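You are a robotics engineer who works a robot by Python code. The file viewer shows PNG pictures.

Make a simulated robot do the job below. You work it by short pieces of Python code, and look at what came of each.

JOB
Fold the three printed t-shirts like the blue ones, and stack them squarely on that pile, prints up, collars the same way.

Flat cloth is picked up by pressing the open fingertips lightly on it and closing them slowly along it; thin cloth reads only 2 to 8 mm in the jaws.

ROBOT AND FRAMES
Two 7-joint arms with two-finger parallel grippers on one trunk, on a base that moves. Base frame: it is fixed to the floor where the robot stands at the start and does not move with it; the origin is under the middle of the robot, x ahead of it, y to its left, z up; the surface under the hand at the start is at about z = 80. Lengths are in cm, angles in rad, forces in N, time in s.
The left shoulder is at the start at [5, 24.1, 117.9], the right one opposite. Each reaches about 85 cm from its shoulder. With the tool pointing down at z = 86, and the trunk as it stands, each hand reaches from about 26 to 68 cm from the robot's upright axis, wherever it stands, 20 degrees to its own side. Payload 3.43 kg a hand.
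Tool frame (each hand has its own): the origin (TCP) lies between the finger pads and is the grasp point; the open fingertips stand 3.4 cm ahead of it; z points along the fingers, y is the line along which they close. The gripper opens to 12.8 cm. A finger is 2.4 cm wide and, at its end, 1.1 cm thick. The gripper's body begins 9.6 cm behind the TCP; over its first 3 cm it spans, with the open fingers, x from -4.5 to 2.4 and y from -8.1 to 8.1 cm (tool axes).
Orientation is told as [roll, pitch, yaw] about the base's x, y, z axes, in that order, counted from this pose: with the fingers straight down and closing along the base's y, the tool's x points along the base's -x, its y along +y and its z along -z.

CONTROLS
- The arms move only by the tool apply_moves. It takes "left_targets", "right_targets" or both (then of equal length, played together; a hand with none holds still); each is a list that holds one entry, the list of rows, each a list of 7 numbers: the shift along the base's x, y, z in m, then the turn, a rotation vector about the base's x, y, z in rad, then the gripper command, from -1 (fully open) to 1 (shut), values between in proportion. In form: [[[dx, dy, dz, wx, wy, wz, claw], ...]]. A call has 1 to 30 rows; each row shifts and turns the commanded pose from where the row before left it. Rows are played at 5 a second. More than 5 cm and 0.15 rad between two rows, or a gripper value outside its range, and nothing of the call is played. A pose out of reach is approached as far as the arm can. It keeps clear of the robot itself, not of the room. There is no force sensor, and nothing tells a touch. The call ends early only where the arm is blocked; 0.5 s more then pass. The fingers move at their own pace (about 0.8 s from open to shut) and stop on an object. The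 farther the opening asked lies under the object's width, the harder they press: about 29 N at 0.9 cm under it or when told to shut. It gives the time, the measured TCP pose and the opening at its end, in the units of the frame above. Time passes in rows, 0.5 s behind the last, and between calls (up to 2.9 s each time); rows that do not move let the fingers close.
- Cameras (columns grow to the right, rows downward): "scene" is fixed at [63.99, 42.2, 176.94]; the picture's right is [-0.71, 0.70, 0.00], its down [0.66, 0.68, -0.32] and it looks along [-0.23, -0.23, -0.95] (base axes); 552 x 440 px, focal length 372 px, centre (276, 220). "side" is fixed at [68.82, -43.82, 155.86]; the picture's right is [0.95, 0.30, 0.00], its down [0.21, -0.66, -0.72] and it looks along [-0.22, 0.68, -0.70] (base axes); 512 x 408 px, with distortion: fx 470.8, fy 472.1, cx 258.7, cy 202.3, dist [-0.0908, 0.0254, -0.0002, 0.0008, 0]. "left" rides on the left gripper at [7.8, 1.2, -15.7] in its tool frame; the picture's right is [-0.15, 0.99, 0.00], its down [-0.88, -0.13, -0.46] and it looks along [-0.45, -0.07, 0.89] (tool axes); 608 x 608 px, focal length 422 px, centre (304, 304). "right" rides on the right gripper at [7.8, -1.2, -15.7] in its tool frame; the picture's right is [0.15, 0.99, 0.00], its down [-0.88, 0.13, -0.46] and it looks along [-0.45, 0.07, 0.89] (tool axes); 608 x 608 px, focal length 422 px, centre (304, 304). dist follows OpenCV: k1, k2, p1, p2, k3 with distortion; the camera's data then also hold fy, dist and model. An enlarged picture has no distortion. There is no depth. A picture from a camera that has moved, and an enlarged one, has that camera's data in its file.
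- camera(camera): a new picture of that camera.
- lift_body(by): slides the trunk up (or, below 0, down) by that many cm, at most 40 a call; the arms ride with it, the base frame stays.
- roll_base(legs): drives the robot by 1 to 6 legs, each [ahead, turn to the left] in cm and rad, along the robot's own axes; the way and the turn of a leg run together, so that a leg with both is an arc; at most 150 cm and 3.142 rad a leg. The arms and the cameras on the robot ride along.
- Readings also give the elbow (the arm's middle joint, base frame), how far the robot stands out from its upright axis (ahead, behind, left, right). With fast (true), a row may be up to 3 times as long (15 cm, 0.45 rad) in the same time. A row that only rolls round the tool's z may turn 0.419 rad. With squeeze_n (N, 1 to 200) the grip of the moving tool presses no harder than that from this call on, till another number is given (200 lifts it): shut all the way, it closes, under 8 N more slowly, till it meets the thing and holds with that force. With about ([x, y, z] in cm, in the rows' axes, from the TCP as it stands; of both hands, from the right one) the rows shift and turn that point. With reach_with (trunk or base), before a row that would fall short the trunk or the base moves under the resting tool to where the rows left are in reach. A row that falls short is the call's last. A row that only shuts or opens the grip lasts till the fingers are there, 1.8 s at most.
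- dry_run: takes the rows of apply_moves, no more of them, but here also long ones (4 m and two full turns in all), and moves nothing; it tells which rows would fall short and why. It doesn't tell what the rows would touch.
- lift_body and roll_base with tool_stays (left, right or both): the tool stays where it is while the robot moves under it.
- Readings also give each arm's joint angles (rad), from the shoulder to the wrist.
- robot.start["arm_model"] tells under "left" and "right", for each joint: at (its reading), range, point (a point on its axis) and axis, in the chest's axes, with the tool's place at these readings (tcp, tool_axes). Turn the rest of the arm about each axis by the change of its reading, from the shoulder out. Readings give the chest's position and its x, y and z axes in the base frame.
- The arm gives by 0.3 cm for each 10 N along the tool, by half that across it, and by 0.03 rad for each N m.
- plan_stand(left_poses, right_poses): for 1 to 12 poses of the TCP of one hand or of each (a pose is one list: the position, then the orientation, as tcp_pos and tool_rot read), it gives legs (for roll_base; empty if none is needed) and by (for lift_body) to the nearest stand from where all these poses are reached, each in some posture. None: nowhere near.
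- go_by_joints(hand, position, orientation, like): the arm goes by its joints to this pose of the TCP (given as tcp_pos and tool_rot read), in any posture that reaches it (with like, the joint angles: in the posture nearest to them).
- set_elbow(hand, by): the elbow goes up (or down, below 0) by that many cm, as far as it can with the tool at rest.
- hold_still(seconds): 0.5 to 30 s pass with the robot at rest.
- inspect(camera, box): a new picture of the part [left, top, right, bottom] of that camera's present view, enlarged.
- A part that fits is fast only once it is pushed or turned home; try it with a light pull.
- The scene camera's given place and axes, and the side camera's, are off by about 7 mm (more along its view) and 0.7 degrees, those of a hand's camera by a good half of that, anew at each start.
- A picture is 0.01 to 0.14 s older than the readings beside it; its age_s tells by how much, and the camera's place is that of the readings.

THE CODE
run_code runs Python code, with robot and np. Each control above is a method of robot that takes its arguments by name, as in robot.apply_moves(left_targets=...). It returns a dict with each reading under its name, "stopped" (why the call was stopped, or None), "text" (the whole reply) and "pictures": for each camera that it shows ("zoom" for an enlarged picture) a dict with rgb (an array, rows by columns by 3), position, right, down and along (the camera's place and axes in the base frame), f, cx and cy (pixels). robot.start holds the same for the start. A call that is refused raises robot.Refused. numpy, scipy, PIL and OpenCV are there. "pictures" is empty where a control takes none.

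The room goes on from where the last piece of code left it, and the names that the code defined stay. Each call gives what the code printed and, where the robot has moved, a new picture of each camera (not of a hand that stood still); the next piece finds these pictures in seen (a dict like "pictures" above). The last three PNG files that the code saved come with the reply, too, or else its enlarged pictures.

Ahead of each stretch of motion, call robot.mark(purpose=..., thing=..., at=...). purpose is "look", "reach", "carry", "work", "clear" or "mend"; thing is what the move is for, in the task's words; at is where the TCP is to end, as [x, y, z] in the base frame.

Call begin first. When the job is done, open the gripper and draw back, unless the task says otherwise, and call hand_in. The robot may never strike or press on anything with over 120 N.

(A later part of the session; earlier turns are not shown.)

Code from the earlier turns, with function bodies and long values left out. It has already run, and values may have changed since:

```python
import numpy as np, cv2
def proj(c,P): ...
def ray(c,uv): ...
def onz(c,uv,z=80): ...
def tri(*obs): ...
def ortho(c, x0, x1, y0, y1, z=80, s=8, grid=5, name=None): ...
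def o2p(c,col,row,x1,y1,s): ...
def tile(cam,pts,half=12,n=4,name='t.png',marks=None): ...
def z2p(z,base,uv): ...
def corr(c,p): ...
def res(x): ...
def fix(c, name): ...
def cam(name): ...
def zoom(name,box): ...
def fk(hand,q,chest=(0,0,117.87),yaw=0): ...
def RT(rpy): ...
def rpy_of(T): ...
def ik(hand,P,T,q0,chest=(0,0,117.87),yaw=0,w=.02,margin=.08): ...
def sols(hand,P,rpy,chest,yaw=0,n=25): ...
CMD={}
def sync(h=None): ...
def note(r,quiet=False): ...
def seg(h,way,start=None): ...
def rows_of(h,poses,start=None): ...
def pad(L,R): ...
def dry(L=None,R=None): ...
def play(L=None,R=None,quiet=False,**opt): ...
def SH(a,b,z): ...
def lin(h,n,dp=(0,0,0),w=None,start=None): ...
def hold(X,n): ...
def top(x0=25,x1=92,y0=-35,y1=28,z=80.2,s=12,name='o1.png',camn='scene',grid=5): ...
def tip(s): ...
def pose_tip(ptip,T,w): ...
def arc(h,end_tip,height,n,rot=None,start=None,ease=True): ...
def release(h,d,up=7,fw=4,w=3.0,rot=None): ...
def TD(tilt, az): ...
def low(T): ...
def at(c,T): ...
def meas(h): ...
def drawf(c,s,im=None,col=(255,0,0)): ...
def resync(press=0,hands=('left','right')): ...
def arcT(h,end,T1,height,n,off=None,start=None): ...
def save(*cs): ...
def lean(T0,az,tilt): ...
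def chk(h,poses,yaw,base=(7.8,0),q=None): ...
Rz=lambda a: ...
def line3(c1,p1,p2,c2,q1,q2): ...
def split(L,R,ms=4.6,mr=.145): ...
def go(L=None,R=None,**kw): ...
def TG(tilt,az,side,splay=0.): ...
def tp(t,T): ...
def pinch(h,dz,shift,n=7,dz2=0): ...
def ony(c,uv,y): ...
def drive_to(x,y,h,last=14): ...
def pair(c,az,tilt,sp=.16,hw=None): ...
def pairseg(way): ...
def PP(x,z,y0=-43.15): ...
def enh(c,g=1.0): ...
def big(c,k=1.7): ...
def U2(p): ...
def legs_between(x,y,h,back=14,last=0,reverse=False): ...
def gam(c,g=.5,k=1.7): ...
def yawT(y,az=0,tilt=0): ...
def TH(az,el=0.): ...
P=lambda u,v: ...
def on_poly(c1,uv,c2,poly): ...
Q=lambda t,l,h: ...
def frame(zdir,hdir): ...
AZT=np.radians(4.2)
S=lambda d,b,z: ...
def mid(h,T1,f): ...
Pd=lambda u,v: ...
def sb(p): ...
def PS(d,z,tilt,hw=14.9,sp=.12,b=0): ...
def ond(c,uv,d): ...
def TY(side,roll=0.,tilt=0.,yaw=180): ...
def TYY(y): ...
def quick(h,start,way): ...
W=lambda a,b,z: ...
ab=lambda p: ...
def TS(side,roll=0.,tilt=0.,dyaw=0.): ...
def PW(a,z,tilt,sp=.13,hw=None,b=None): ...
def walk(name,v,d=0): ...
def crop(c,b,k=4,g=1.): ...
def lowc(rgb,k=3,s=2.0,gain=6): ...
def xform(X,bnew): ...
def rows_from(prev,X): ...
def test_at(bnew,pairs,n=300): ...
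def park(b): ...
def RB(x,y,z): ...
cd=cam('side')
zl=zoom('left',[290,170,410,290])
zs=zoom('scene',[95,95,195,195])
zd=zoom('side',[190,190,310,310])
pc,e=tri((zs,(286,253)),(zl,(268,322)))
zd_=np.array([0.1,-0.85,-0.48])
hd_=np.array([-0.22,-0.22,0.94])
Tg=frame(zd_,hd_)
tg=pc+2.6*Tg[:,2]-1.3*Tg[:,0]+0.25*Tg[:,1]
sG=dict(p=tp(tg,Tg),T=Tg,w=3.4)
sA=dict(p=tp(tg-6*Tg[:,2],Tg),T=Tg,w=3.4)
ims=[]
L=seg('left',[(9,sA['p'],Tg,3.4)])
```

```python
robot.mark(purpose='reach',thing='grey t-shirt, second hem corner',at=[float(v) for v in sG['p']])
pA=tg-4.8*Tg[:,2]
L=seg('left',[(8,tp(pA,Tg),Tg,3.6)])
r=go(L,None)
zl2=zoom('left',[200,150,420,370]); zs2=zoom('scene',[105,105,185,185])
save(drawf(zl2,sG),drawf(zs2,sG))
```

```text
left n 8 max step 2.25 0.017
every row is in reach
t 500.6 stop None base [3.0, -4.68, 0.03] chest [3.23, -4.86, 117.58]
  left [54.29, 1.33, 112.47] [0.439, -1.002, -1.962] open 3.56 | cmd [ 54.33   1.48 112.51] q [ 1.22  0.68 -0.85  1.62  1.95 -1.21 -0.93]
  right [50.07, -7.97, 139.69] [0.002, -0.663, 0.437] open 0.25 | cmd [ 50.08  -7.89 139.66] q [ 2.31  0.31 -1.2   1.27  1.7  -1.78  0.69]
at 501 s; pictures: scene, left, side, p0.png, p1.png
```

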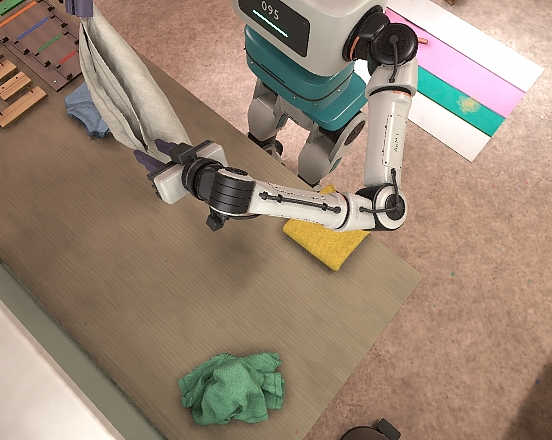

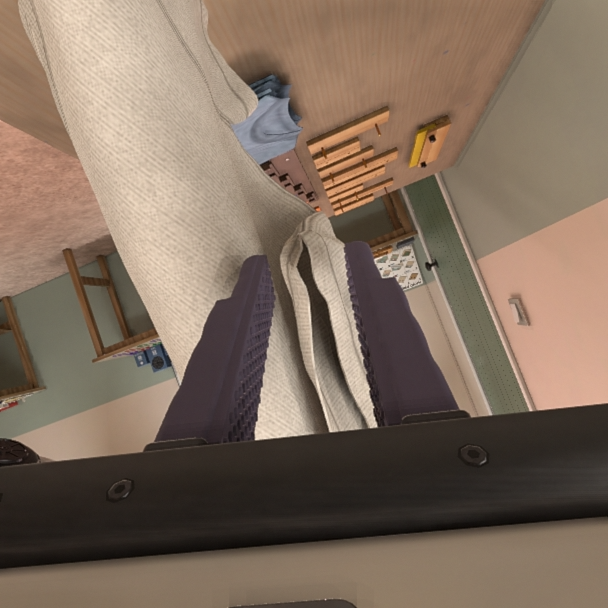

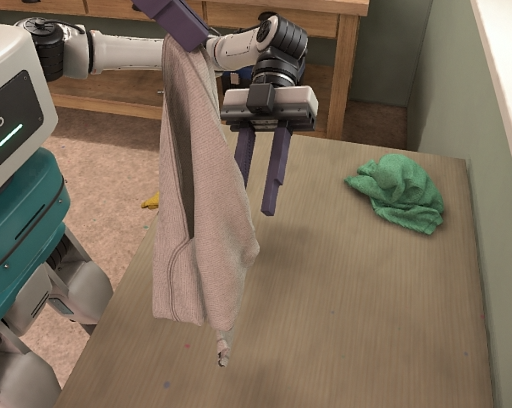

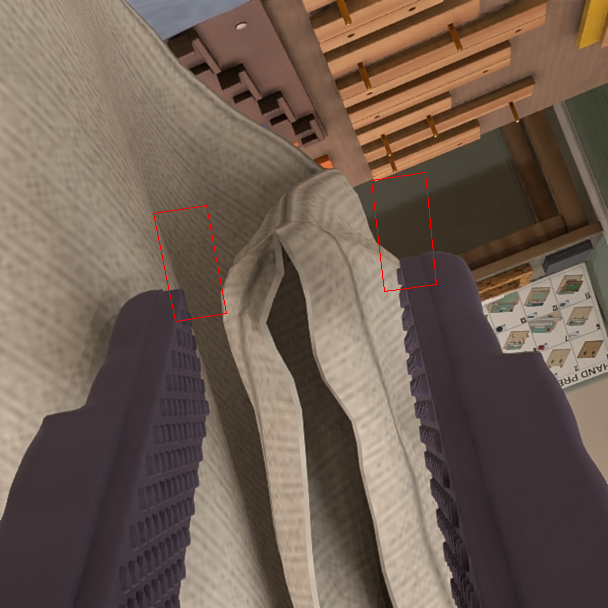

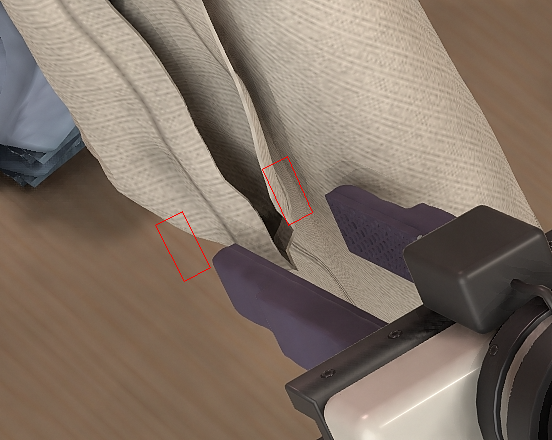

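```python
pc2,e=tri((zs2,(296,269)),(zl2,(278,228))); print(pc2,e)
tg=pc2+2.5*Tg[:,2]-1.1*Tg[:,0]+0.3*Tg[:,1]; print(tg)
L=seg('left',[(5,tp(tg,Tg),Tg,4.0)])
r=go(L,None)
zl2=zoom('left',[200,150,420,370]); zs2=zoom('scene',[105,105,185,185])
save(zl2,zs2)
```

```text
[ 54.96  -2.18 108.76] [0.05, 0.05]
[ 55.28  -4.9  108.53]
left n 5 max step 0.84 0.0
every row is in reach
t 502.3 stop None base [3.0, -4.68, 0.03] chest [3.2, -4.97, 117.87]
  left [54.68, -2.05, 110.24] [0.435, -1.0, -1.952] open 4.28 | cmd [ 54.94  -1.95 110.2 ] q [ 1.21  0.62 -0.91  1.62  1.89 -1.13 -0.91]
  right [50.07, -7.99, 139.69] [0.002, -0.663, 0.437] open 0.25 | cmd [ 50.08  -7.89 139.66] q [ 2.31  0.31 -1.2   1.28  1.7  -1.78  0.7 ]
at 503 s; pictures: scene, left, side, p0.png, p1.png
```

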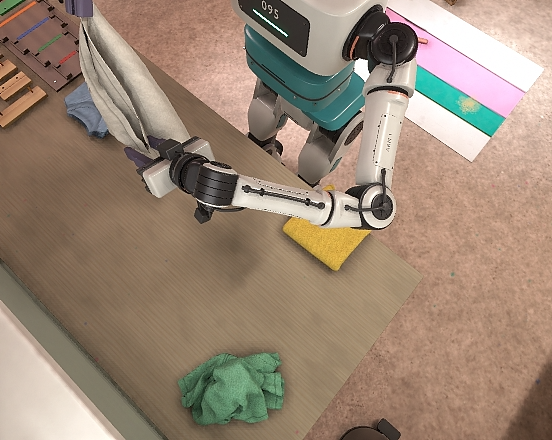

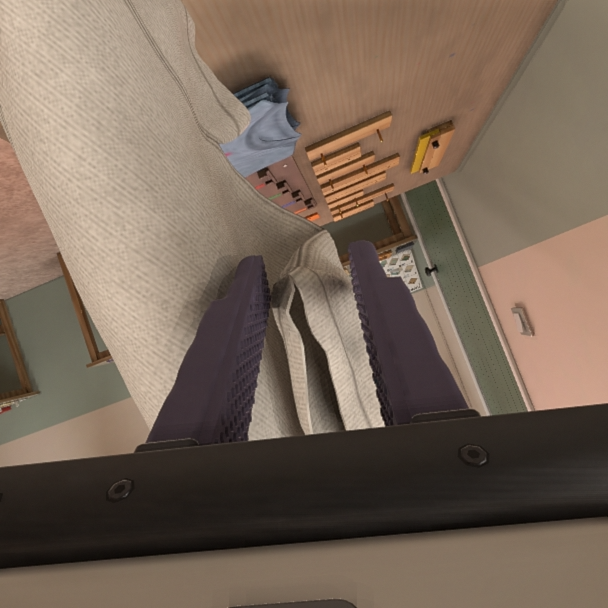

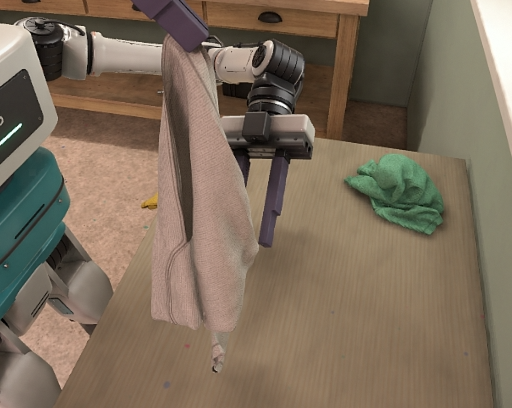

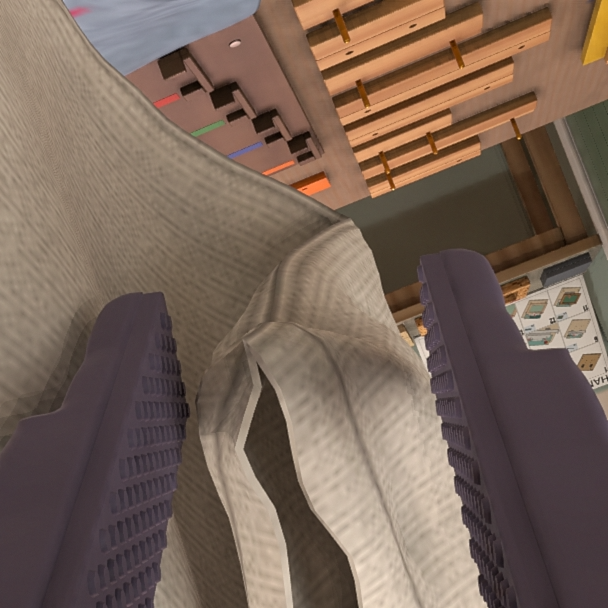

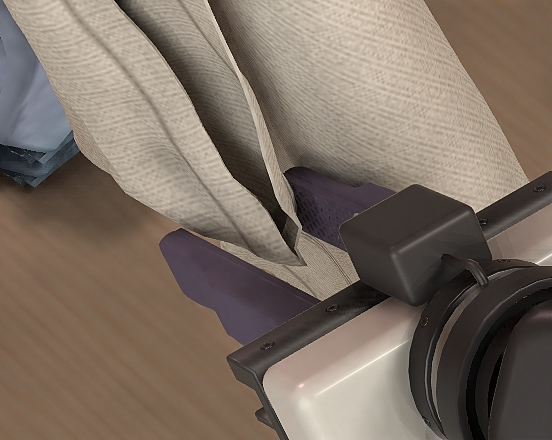

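```python
pc3,e=tri((zs2,(306,265)),(zl2,(246,341))); m=meas('left'); print(pc3,e, m['T'].T@(pc3-tip(m)))
loc=m['T'].T@(pc3-tip(m))
dz_=max(0,min(1.0,2.4+loc[2]))
L=lin('left',2,dp=Tg[:,2]*dz_+Tg[:,0]*np.clip(loc[0]-1.1,-.6,.6),w=3.0)
L+=lin('left',1,w=0,start=L[-1]); L+=hold(L,4)
r=go(L,None)
zl2=zoom('left',[200,150,420,370]); zs2=zoom('scene',[105,105,185,185])
save(zl2,zs2)
```

```text
[ 54.56  -2.06 108.76] [0.03, 0.03] [ 1.21 -0.45 -2.68]
left n 10 max step 0.06 0.0
every row is in reach
t 512.1 stop None base [3.0, -4.69, 0.03] chest [3.2, -4.97, 117.87]
  left [54.85, -1.89, 110.11] [0.434, -1.002, -1.959] open 0.28 | cmd [ 54.96  -1.89 110.1 ] q [ 1.2   0.62 -0.91  1.61  1.89 -1.14 -0.92]
  right [50.08, -7.99, 139.69] [0.002, -0.663, 0.437] open 0.25 | cmd [ 50.08  -7.89 139.66] q [ 2.31  0.31 -1.2   1.28  1.7  -1.78  0.7 ]
at 512 s; pictures: scene, left, side, p0.png, p1.png
```

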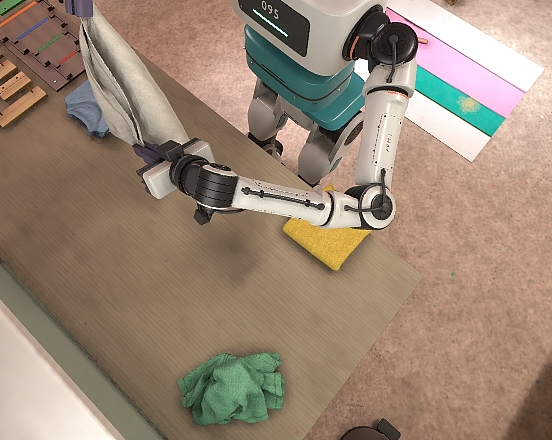

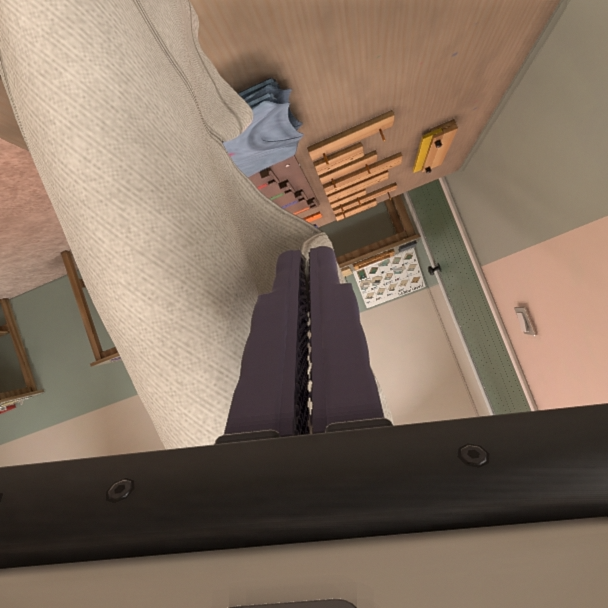

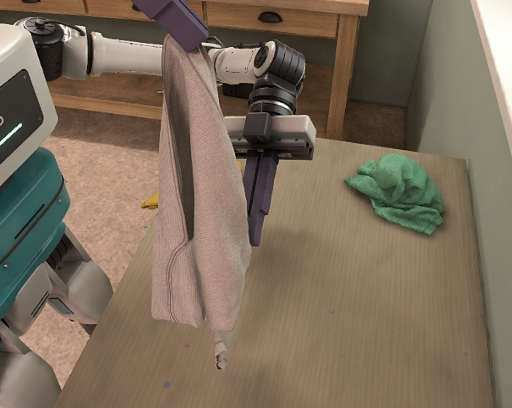

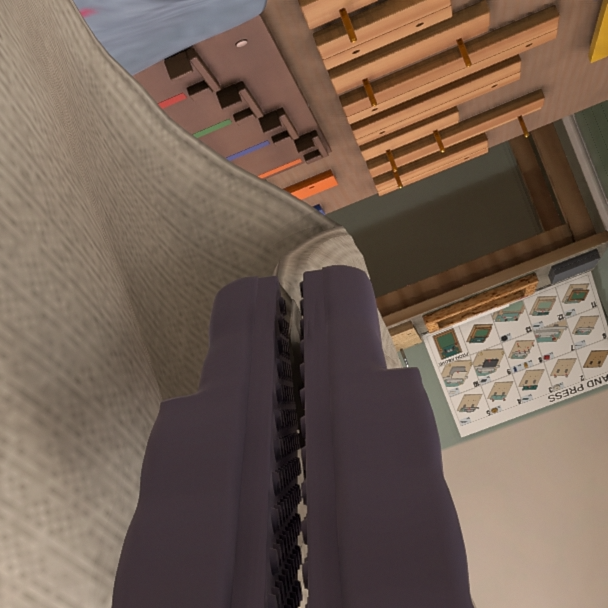

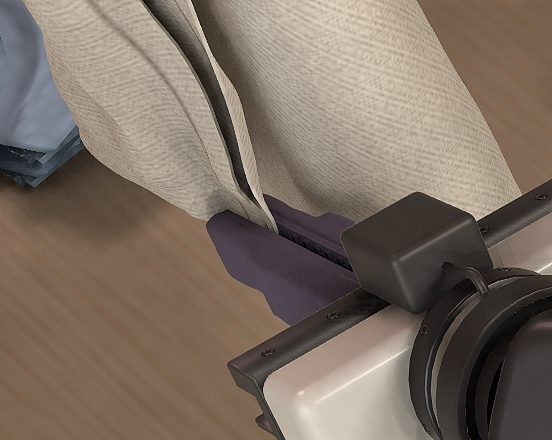

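```python
print(PS(0,128,.15))
BG=-7.5
def PG(d,z,tilt,hw=14.25,spR=.85,spL=.12,b=None,dzR=0.0,ddR=0.0):
    b=BG if b is None else b
    TL=TG(tilt,AZT,1,spL); TR=TG(tilt,AZT,-1,spR)
    return [(tp(S(d,b+hw,z),TL),TL),(tp(S(d+ddR,b-hw,z+dzR),TR),TR)]
resync(); CMD['left']['w']=0; CMD['right']['w']=0
tl0=tip(CMD['left']); tr0=tip(CMD['right']); print(tl0,tr0,np.linalg.norm(tl0-tr0))
from scipy.spatial.transform import Slerp, Rotation as Rot
end=PG(11,130,.15,spR=.95)
tl1=end[0][0]+3.4*end[0][1][:,2]; tr1=end[1][0]+3.4*end[1][1][:,2]
n=20; L=[];R=[]
u0=(tl0-tr0)/np.linalg.norm(tl0-tr0); u1=(tl1-tr1)/np.linalg.norm(tl1-tr1)
om=np.arccos(u0@u1)
sl=Slerp([0,1],Rot.from_matrix([CMD['left']['T'],end[0][1]])); sr=Slerp([0,1],Rot.from_matrix([CMD['right']['T'],end[1][1]]))
for i in range(1,n+1):
    t=i/n; f=0.5-0.5*np.cos(np.pi*t)
    u=(np.sin((1-f)*om)*u0+np.sin(f*om)*u1)/np.sin(om)
    dist=np.linalg.norm(tl0-tr0)*(1-f)+28.5*f-1.2*np.sin(np.pi*f)
    tr=tr0+(tr1-tr0)*np.array([f,f,f**3]); tl=tr+dist*u
    TL=sl(f).as_matrix(); TR=sr(f).as_matrix()
    L.append(dict(p=tp(tl,TL),T=TL,w=0)); R.append(dict(p=tp(tr,TR),T=TR,w=0))
    if i%4==0: print(tl.round(1),tr.round(1))
print(dry(*split(L,R)))
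```

```text
[(array([ 24.23,  17.23, 131.34]), array([[-0.05,  0.99,  0.16],
       [ 0.99,  0.07, -0.11],
       [-0.12,  0.15, -0.98]])), (array([ 26.47, -13.3 , 131.34]), array([[ 0.09, -0.99,  0.14],
       [-0.99, -0.07,  0.13],
       [-0.12, -0.15, -0.98]]))]
[ 55.19  -4.84 108.45] [ 51.97  -7.1  137.01] 28.831170070159214
[ 53.5  -2.  109.4] [ 50.7  -8.2 137. ]
[ 48.9   4.3 113.9] [ 47.3 -11.2 136.7]
[ 42.9   9.2 121.5] [ 43.1 -14.8 135. ]
[ 38.1  10.1 127.8] [ 39.7 -17.8 131.8]
[ 36.3   9.5 130. ] [ 38.4 -18.9 130. ]
left n 20 max step 2.79 0.074
right n 20 max step 1.5 0.099
every row is in reach
True
at 512 s; pictures: scene, side
```

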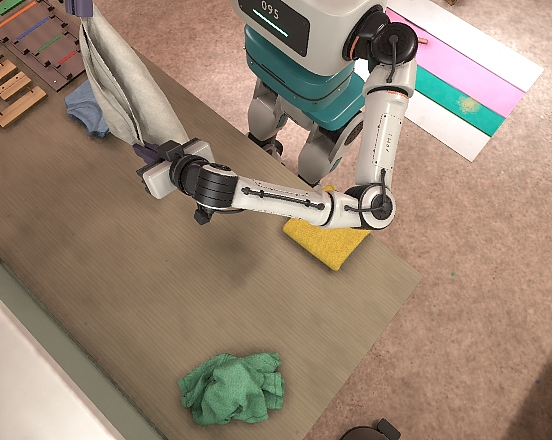

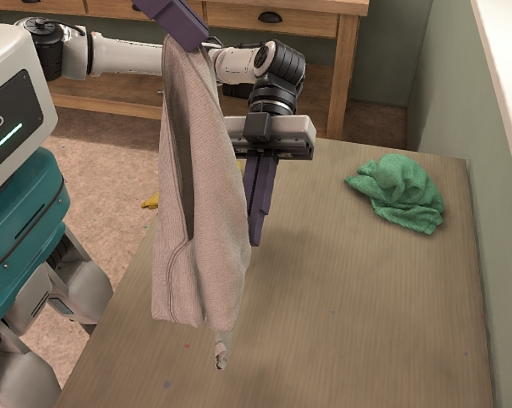

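```python
robot.mark(purpose='work',thing='grey t-shirt, spread by its hem corners',at=[float(v) for v in L[-1]['p']])
r=go(L,R)
save(big(cam('scene')),big(cam('side')))
```

```text
left n 20 max step 2.79 0.074
right n 20 max step 1.5 0.099
every row is in reach
t 516.5 stop None base [3.0, -4.68, 0.03] chest [3.26, -4.97, 117.89]
  left [35.76, 9.83, 133.2] [0.156, -0.122, -1.51] open 0.28 | cmd [ 35.79   9.91 133.34] q [ 2.48  0.6  -1.42  1.56  2.31 -1.97 -0.3 ]
  right [38.36, -21.64, 131.88] [-0.256, -0.934, 1.848] open 0.25 | cmd [ 38.32 -21.67 131.96] q [ 1.63  1.   -0.62  1.78  2.35 -1.64 -0.48]
at 517 s; pictures: scene, right, left, side, p0.png, p1.png
```

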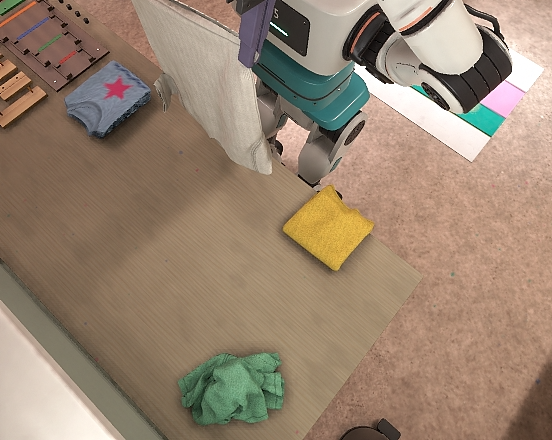

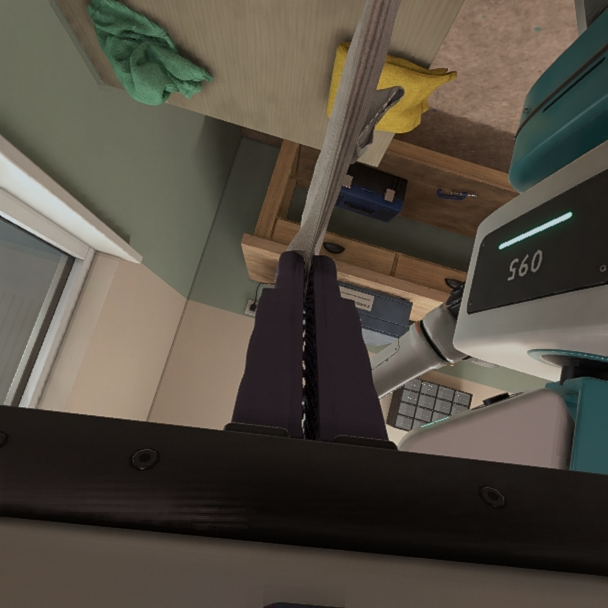

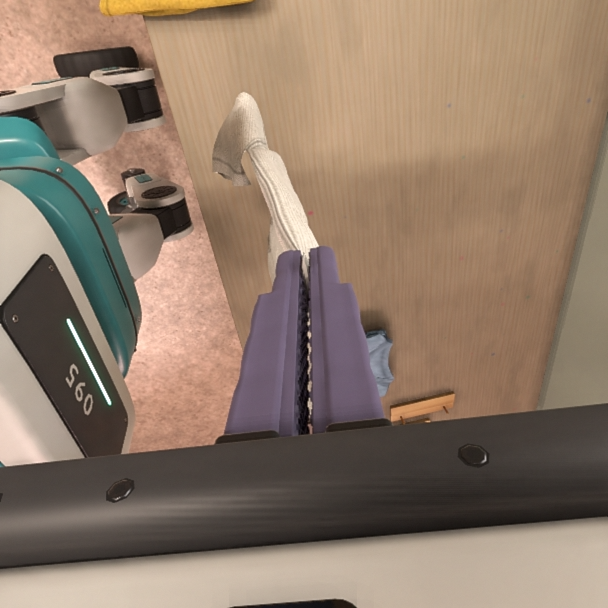

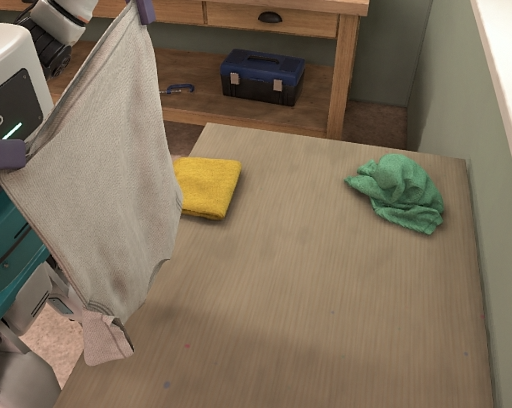

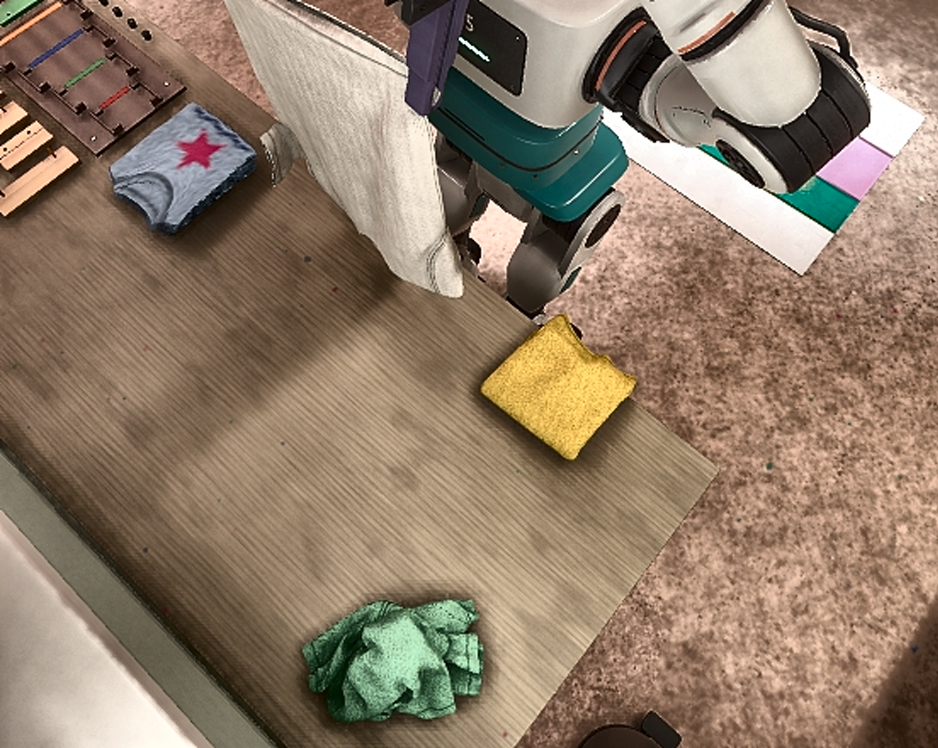

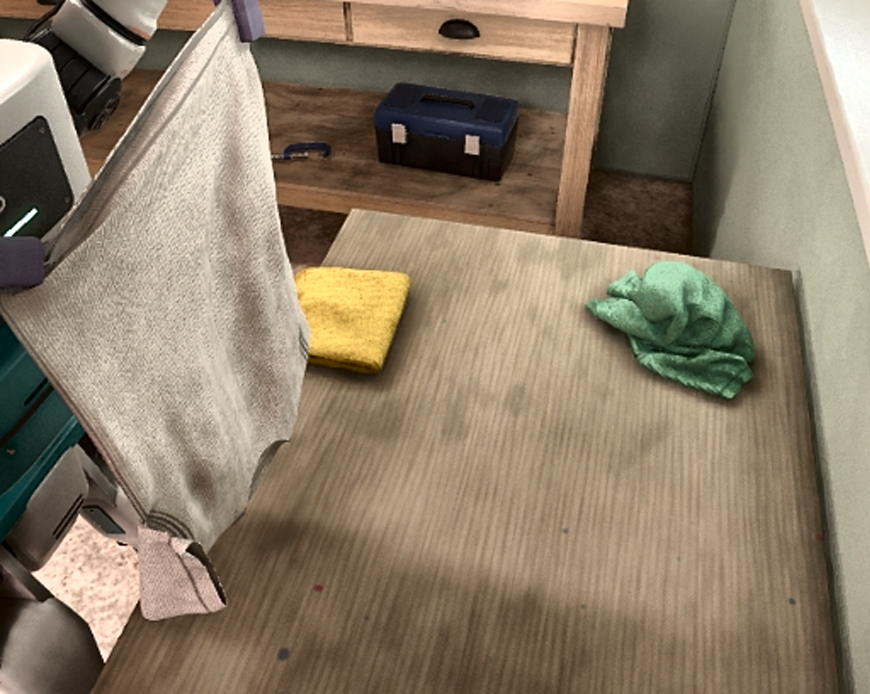

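```python
z1=zoom('side',[50,190,230,380]); z2=zoom('scene',[140,50,290,190]); z3=zoom('left',[180,70,340,230])
save(gam(z1,.8,1.6),gam(z2,1.2,1.6),z3)
```

```text
at 520 s; pictures: p0.png, p1.png, p2.png
```

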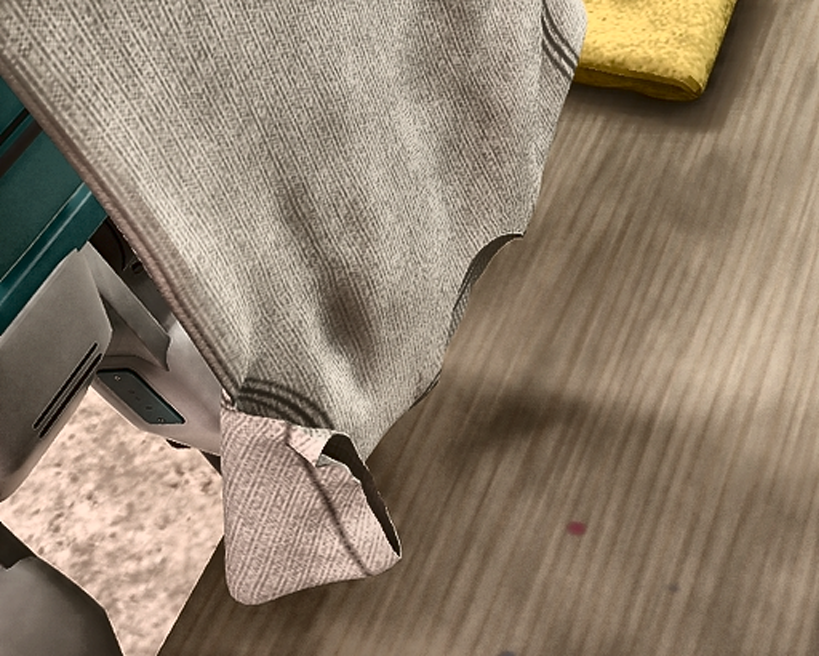

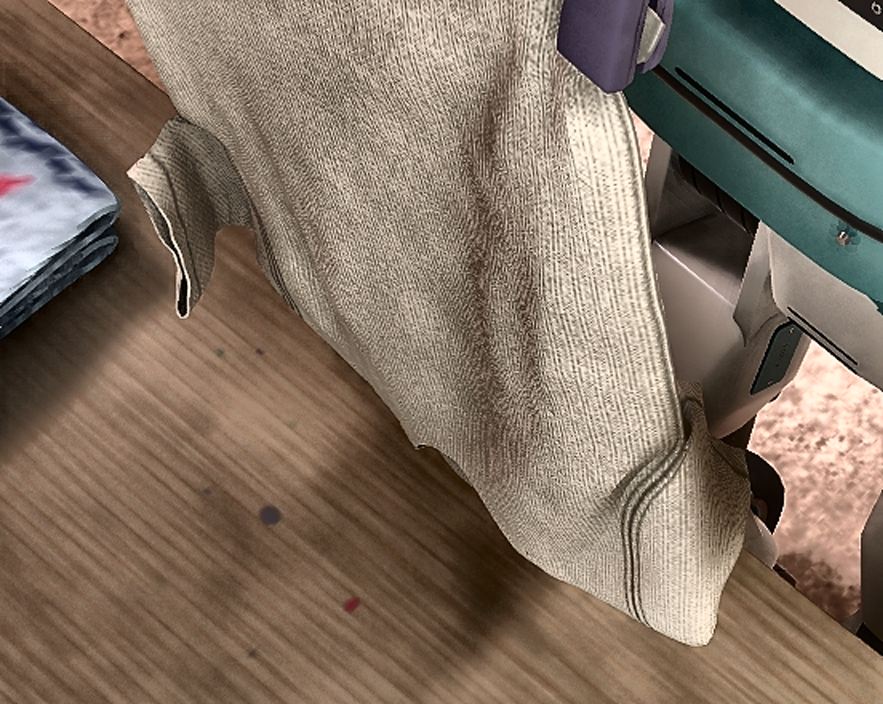

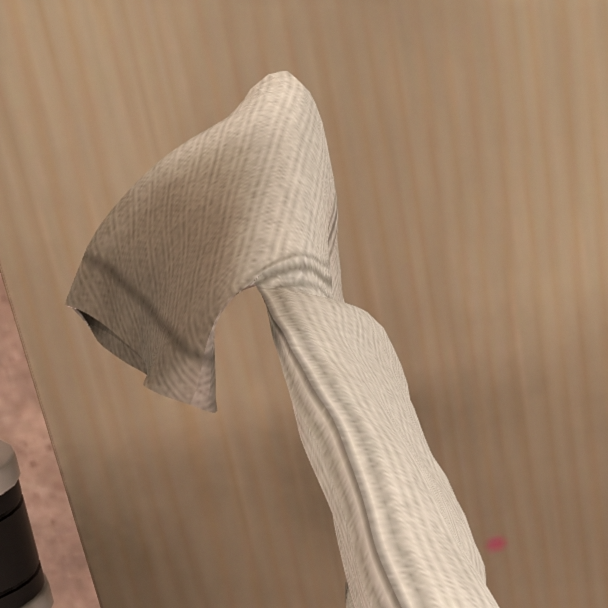

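```python
robot.mark(purpose='carry',thing='grey t-shirt, to lay it flat',at=[26,-5.5,130])
r=robot.roll_base(legs=[[-10.8,0]]); note(r)
resync(); CMD['left']['w']=0; CMD['right']['w']=0
print(sb(tip(CMD['left'])),sb(tip(CMD['right'])))
way=[(5,PG(-1.8,124,.15,spR=.92),0),(4,PG(-2.5,118,.15,spR=.9),0),(4,PG(2,113.5,.12),0),(4,PG(8,109,.08),0),(6,PG(17,100.5,0),0)]
L,R=pairseg(way); print(dry(*split(L,R)))
save(big(cam('scene')),big(cam('side')))
```

```text
t 521.5 stop None base [-7.44, -5.39, 0.028] chest [-7.58, -5.28, 117.97]
  left [24.97, 9.62, 133.27] [0.156, -0.12, -1.51] open 0.28 | cmd [ 35.79   9.91 133.34] q [ 2.48  0.6  -1.42  1.56  2.31 -1.97 -0.3 ]
  right [27.6, -21.85, 131.84] [-0.257, -0.934, 1.852] open 0.25 | cmd [ 38.32 -21.67 131.96] q [ 1.63  1.   -0.62  1.77  2.36 -1.64 -0.49]
[  0.2   7.3 129.9] [  0.3 -21.1 129.9]
left n 23 max step 2.2 0.013
right n 23 max step 2.19 0.015
every row is in reach
True
at 522 s; pictures: scene, right, left, side, p0.png, p1.png
```

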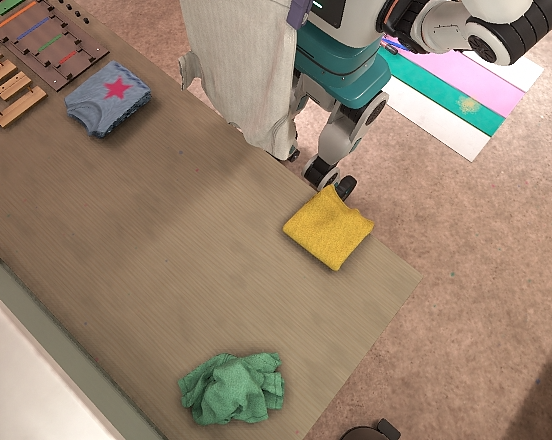

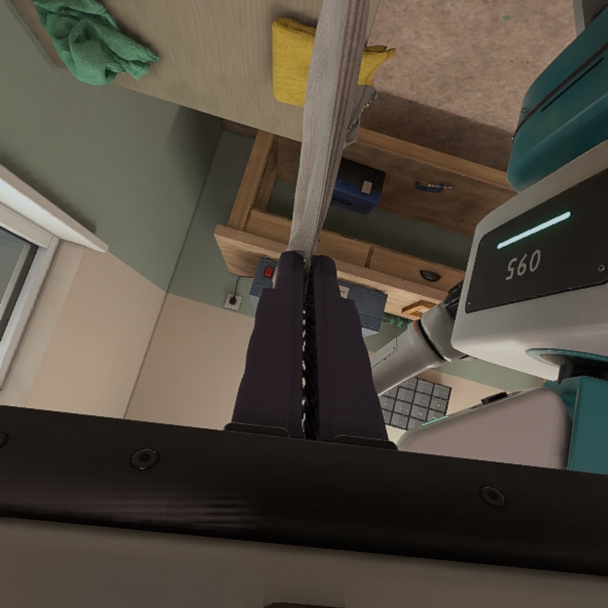

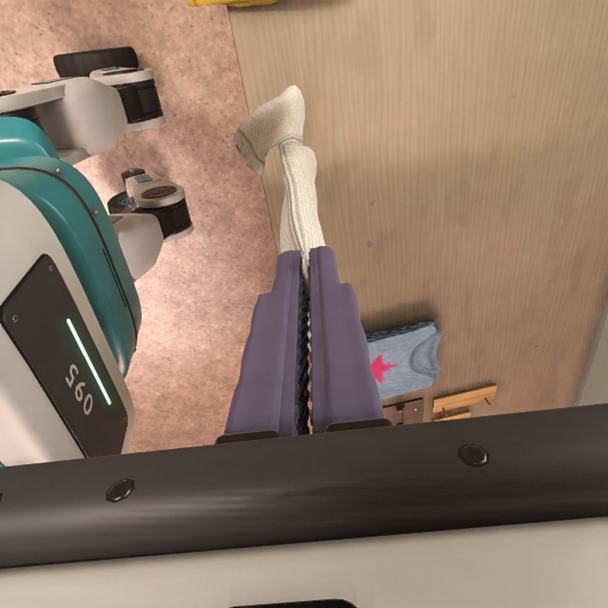

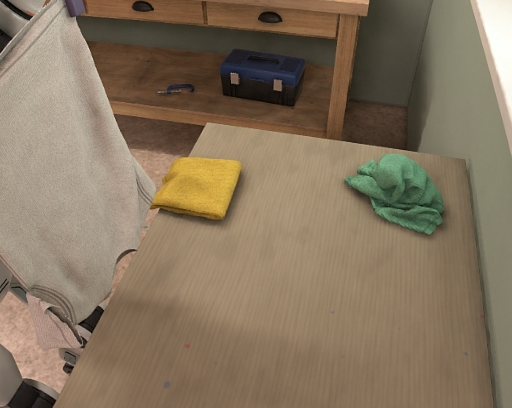

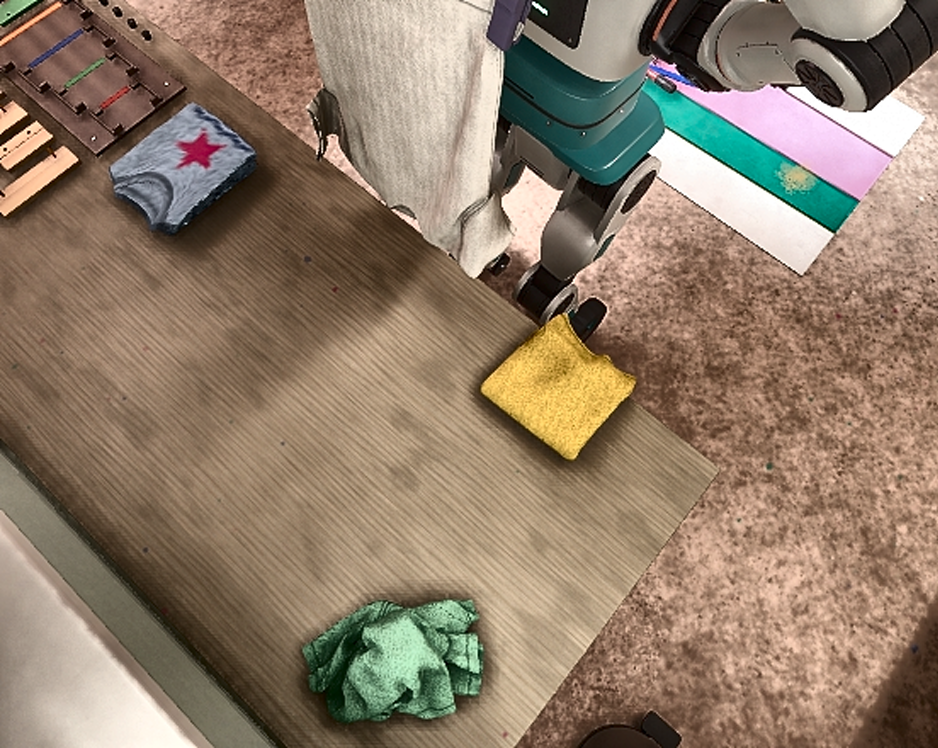

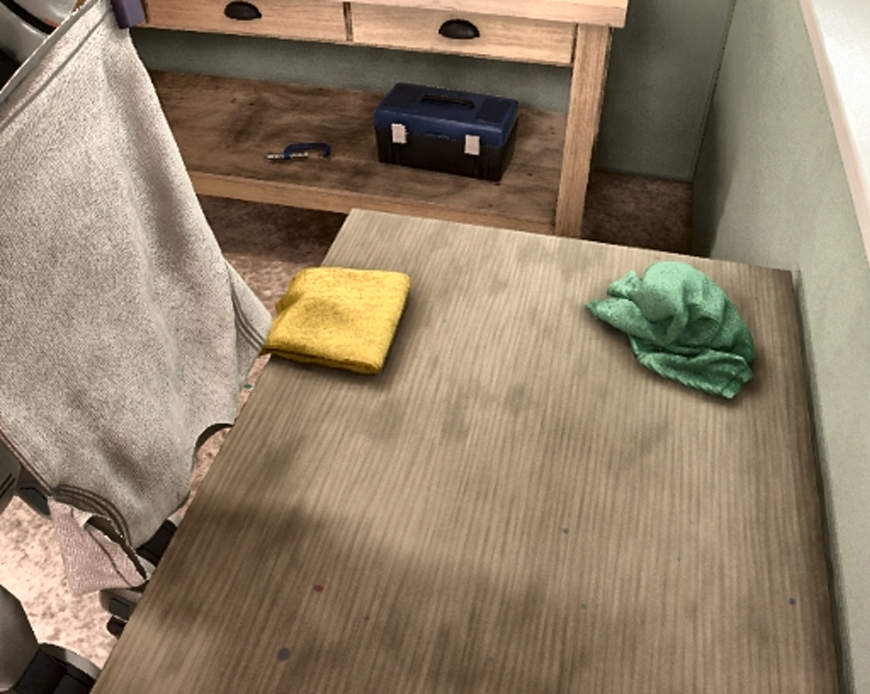

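```python
robot.mark(purpose='work',thing='grey t-shirt, lay it flat front down',at=[float(v) for v in S(37,BG,84)])
way=[(5,PG(-1.8,124,.15,spR=.92),0),(4,PG(-2.2,118,.15,spR=.9),0),(4,PG(2,113.5,.12),0),(4,PG(8,109,.08),0)]
L,R=pairseg(way); r=go(L,R)
z2=zoom('scene',[140,50,340,210]); z1=zoom('side',[0,190,230,400])
save(gam(z1,.8,1.6),gam(z2,1.2,1.6))
```

```text
left n 17 max step 2.05 0.01
right n 17 max step 2.05 0.015
every row is in reach
t 525.9 stop None base [-7.47, -5.39, 0.028] chest [-7.69, -5.26, 117.94]
  left [32.99, 9.74, 112.35] [0.082, -0.122, -1.511] open 0.28 | cmd [ 33.04   9.7  112.36] q [ 2.13  0.72 -1.66  1.88  2.02 -1.56 -0.36]
  right [35.5, -21.8, 111.36] [-0.128, -0.846, 1.743] open 0.25 | cmd [ 35.43 -21.67 111.24] q [ 1.16  1.07 -0.75  1.85  2.12 -1.45 -0.86]
at 526 s; pictures: scene, right, left, side, p0.png, p1.png
```

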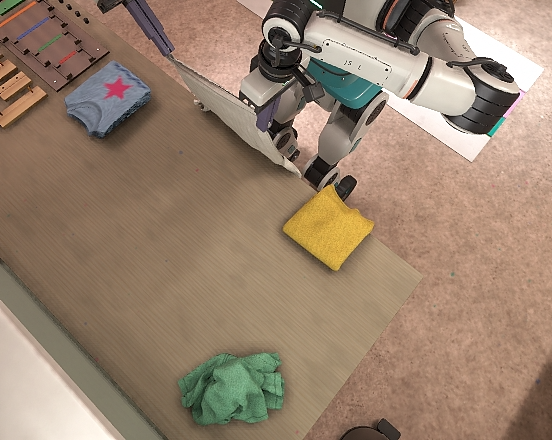

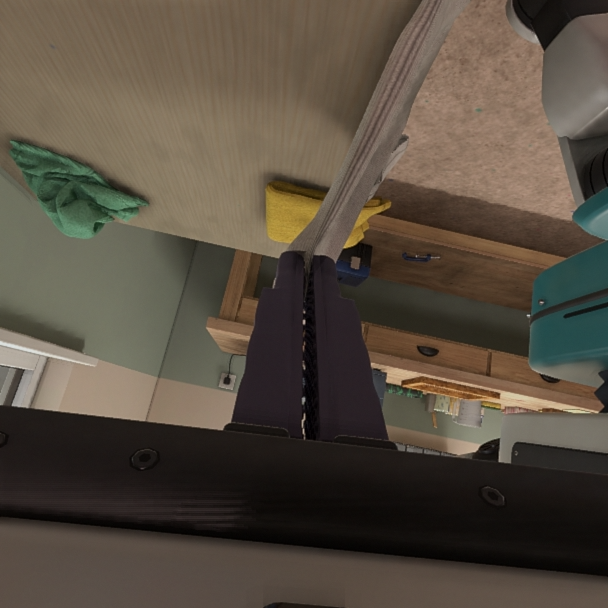

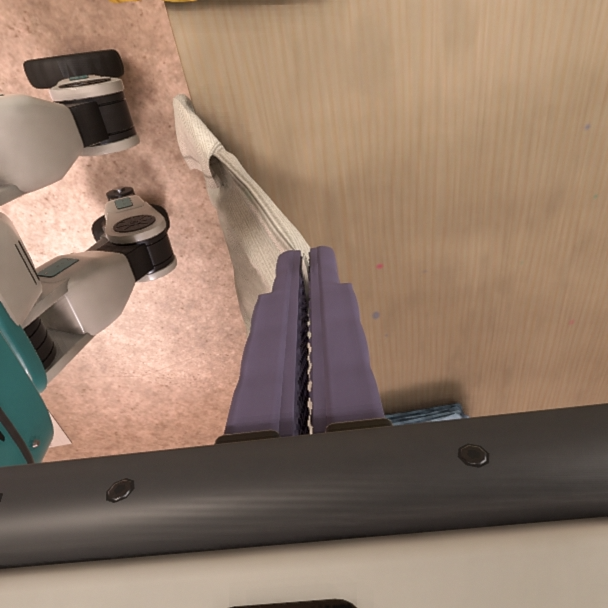

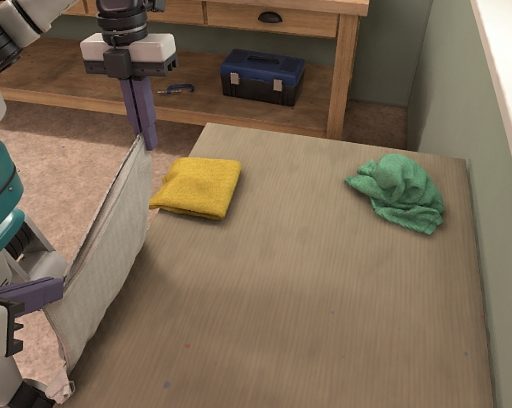

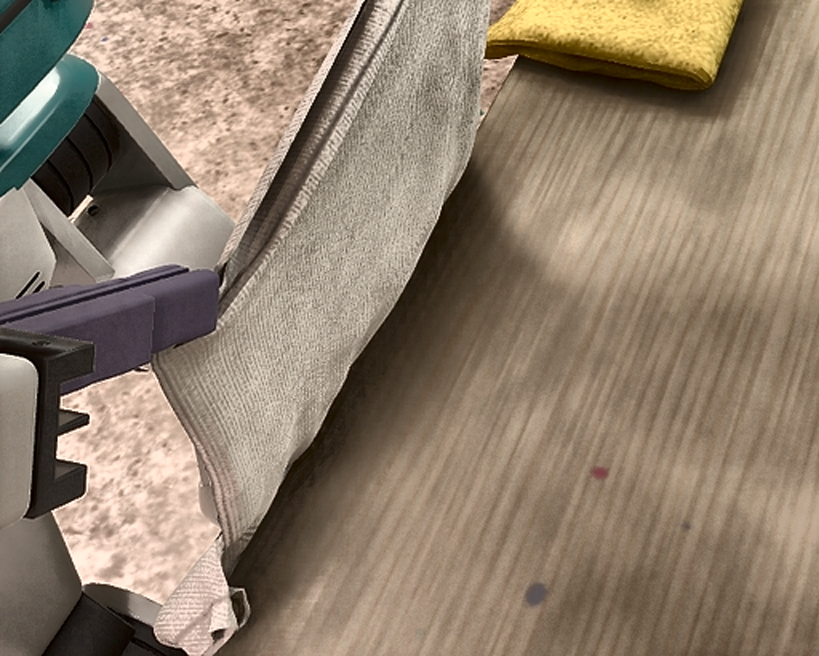

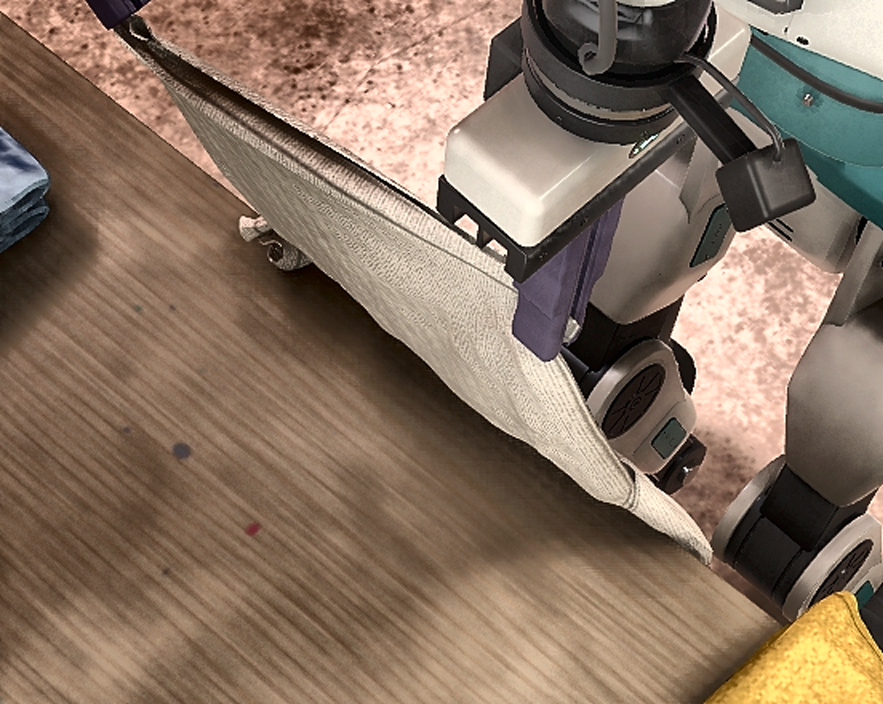

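```python
L,R=pairseg([(7,PG(17,100.5,0),0)]); r=go(L,R)
r=robot.roll_base(legs=[[15.2,0]],tool_stays='both'); note(r)
resync(); CMD['left']['w']=0; CMD['right']['w']=0
print(sb(tip(CMD['left'])),sb(tip(CMD['right'])))
way=[(6,PG(27,90.5,-.08),0),(5,PG(34,84,-.15,dzR=.3),0),(4,PG(37.3,80.9,-.2,dzR=.6),0)]
L,R=pairseg(way); print(dry(*split(L,R)))
z2=zoom('scene',[120,50,340,225]); z1=zoom('side',[0,190,260,400])
save(gam(z1,.8,1.6),gam(z2,1.2,1.6))
```

```text
left n 7 max step 1.8 0.011
right n 7 max step 1.79 0.011
every row is in reach
t 529.3 stop None base [-7.47, -5.39, 0.028] chest [-7.65, -5.27, 117.76]
  left [42.28, 10.5, 104.0] [0.001, -0.125, -1.501] open 0.28 | cmd [ 42.28  10.38 103.88] q [ 1.91  0.59 -1.76  1.53  1.92 -1.49 -0.61]
  right [44.6, -21.09, 102.72] [0.002, -0.851, 1.647] open 0.25 | cmd [ 44.58 -20.99 102.74] q [ 1.15  0.82 -0.89  1.42  1.99 -1.49 -1.08]
t 533.1 stop None base [7.4, -4.9, 0.026] chest [7.41, -4.72, 117.92]
  left [42.26, 10.42, 103.84] [0.003, -0.125, -1.502] open 0.28 | cmd [ 42.28  10.38 103.88] q [ 2.03  0.83 -1.74  2.16  1.94 -1.42 -0.23]
  right [44.55, -21.15, 102.75] [0.002, -0.851, 1.647] open 0.25 | cmd [ 44.58 -20.99 102.74] q [ 0.87  1.26 -0.76  2.08  2.13 -1.24 -0.93]
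[ 17.    6.8 100.5] [ 16.9 -21.9 100.5]
left n 15 max step 2.59 0.014
right n 15 max step 2.61 0.014
every row is in reach
True
at 533 s; pictures: scene, right, left, side, p0.png, p1.png
```

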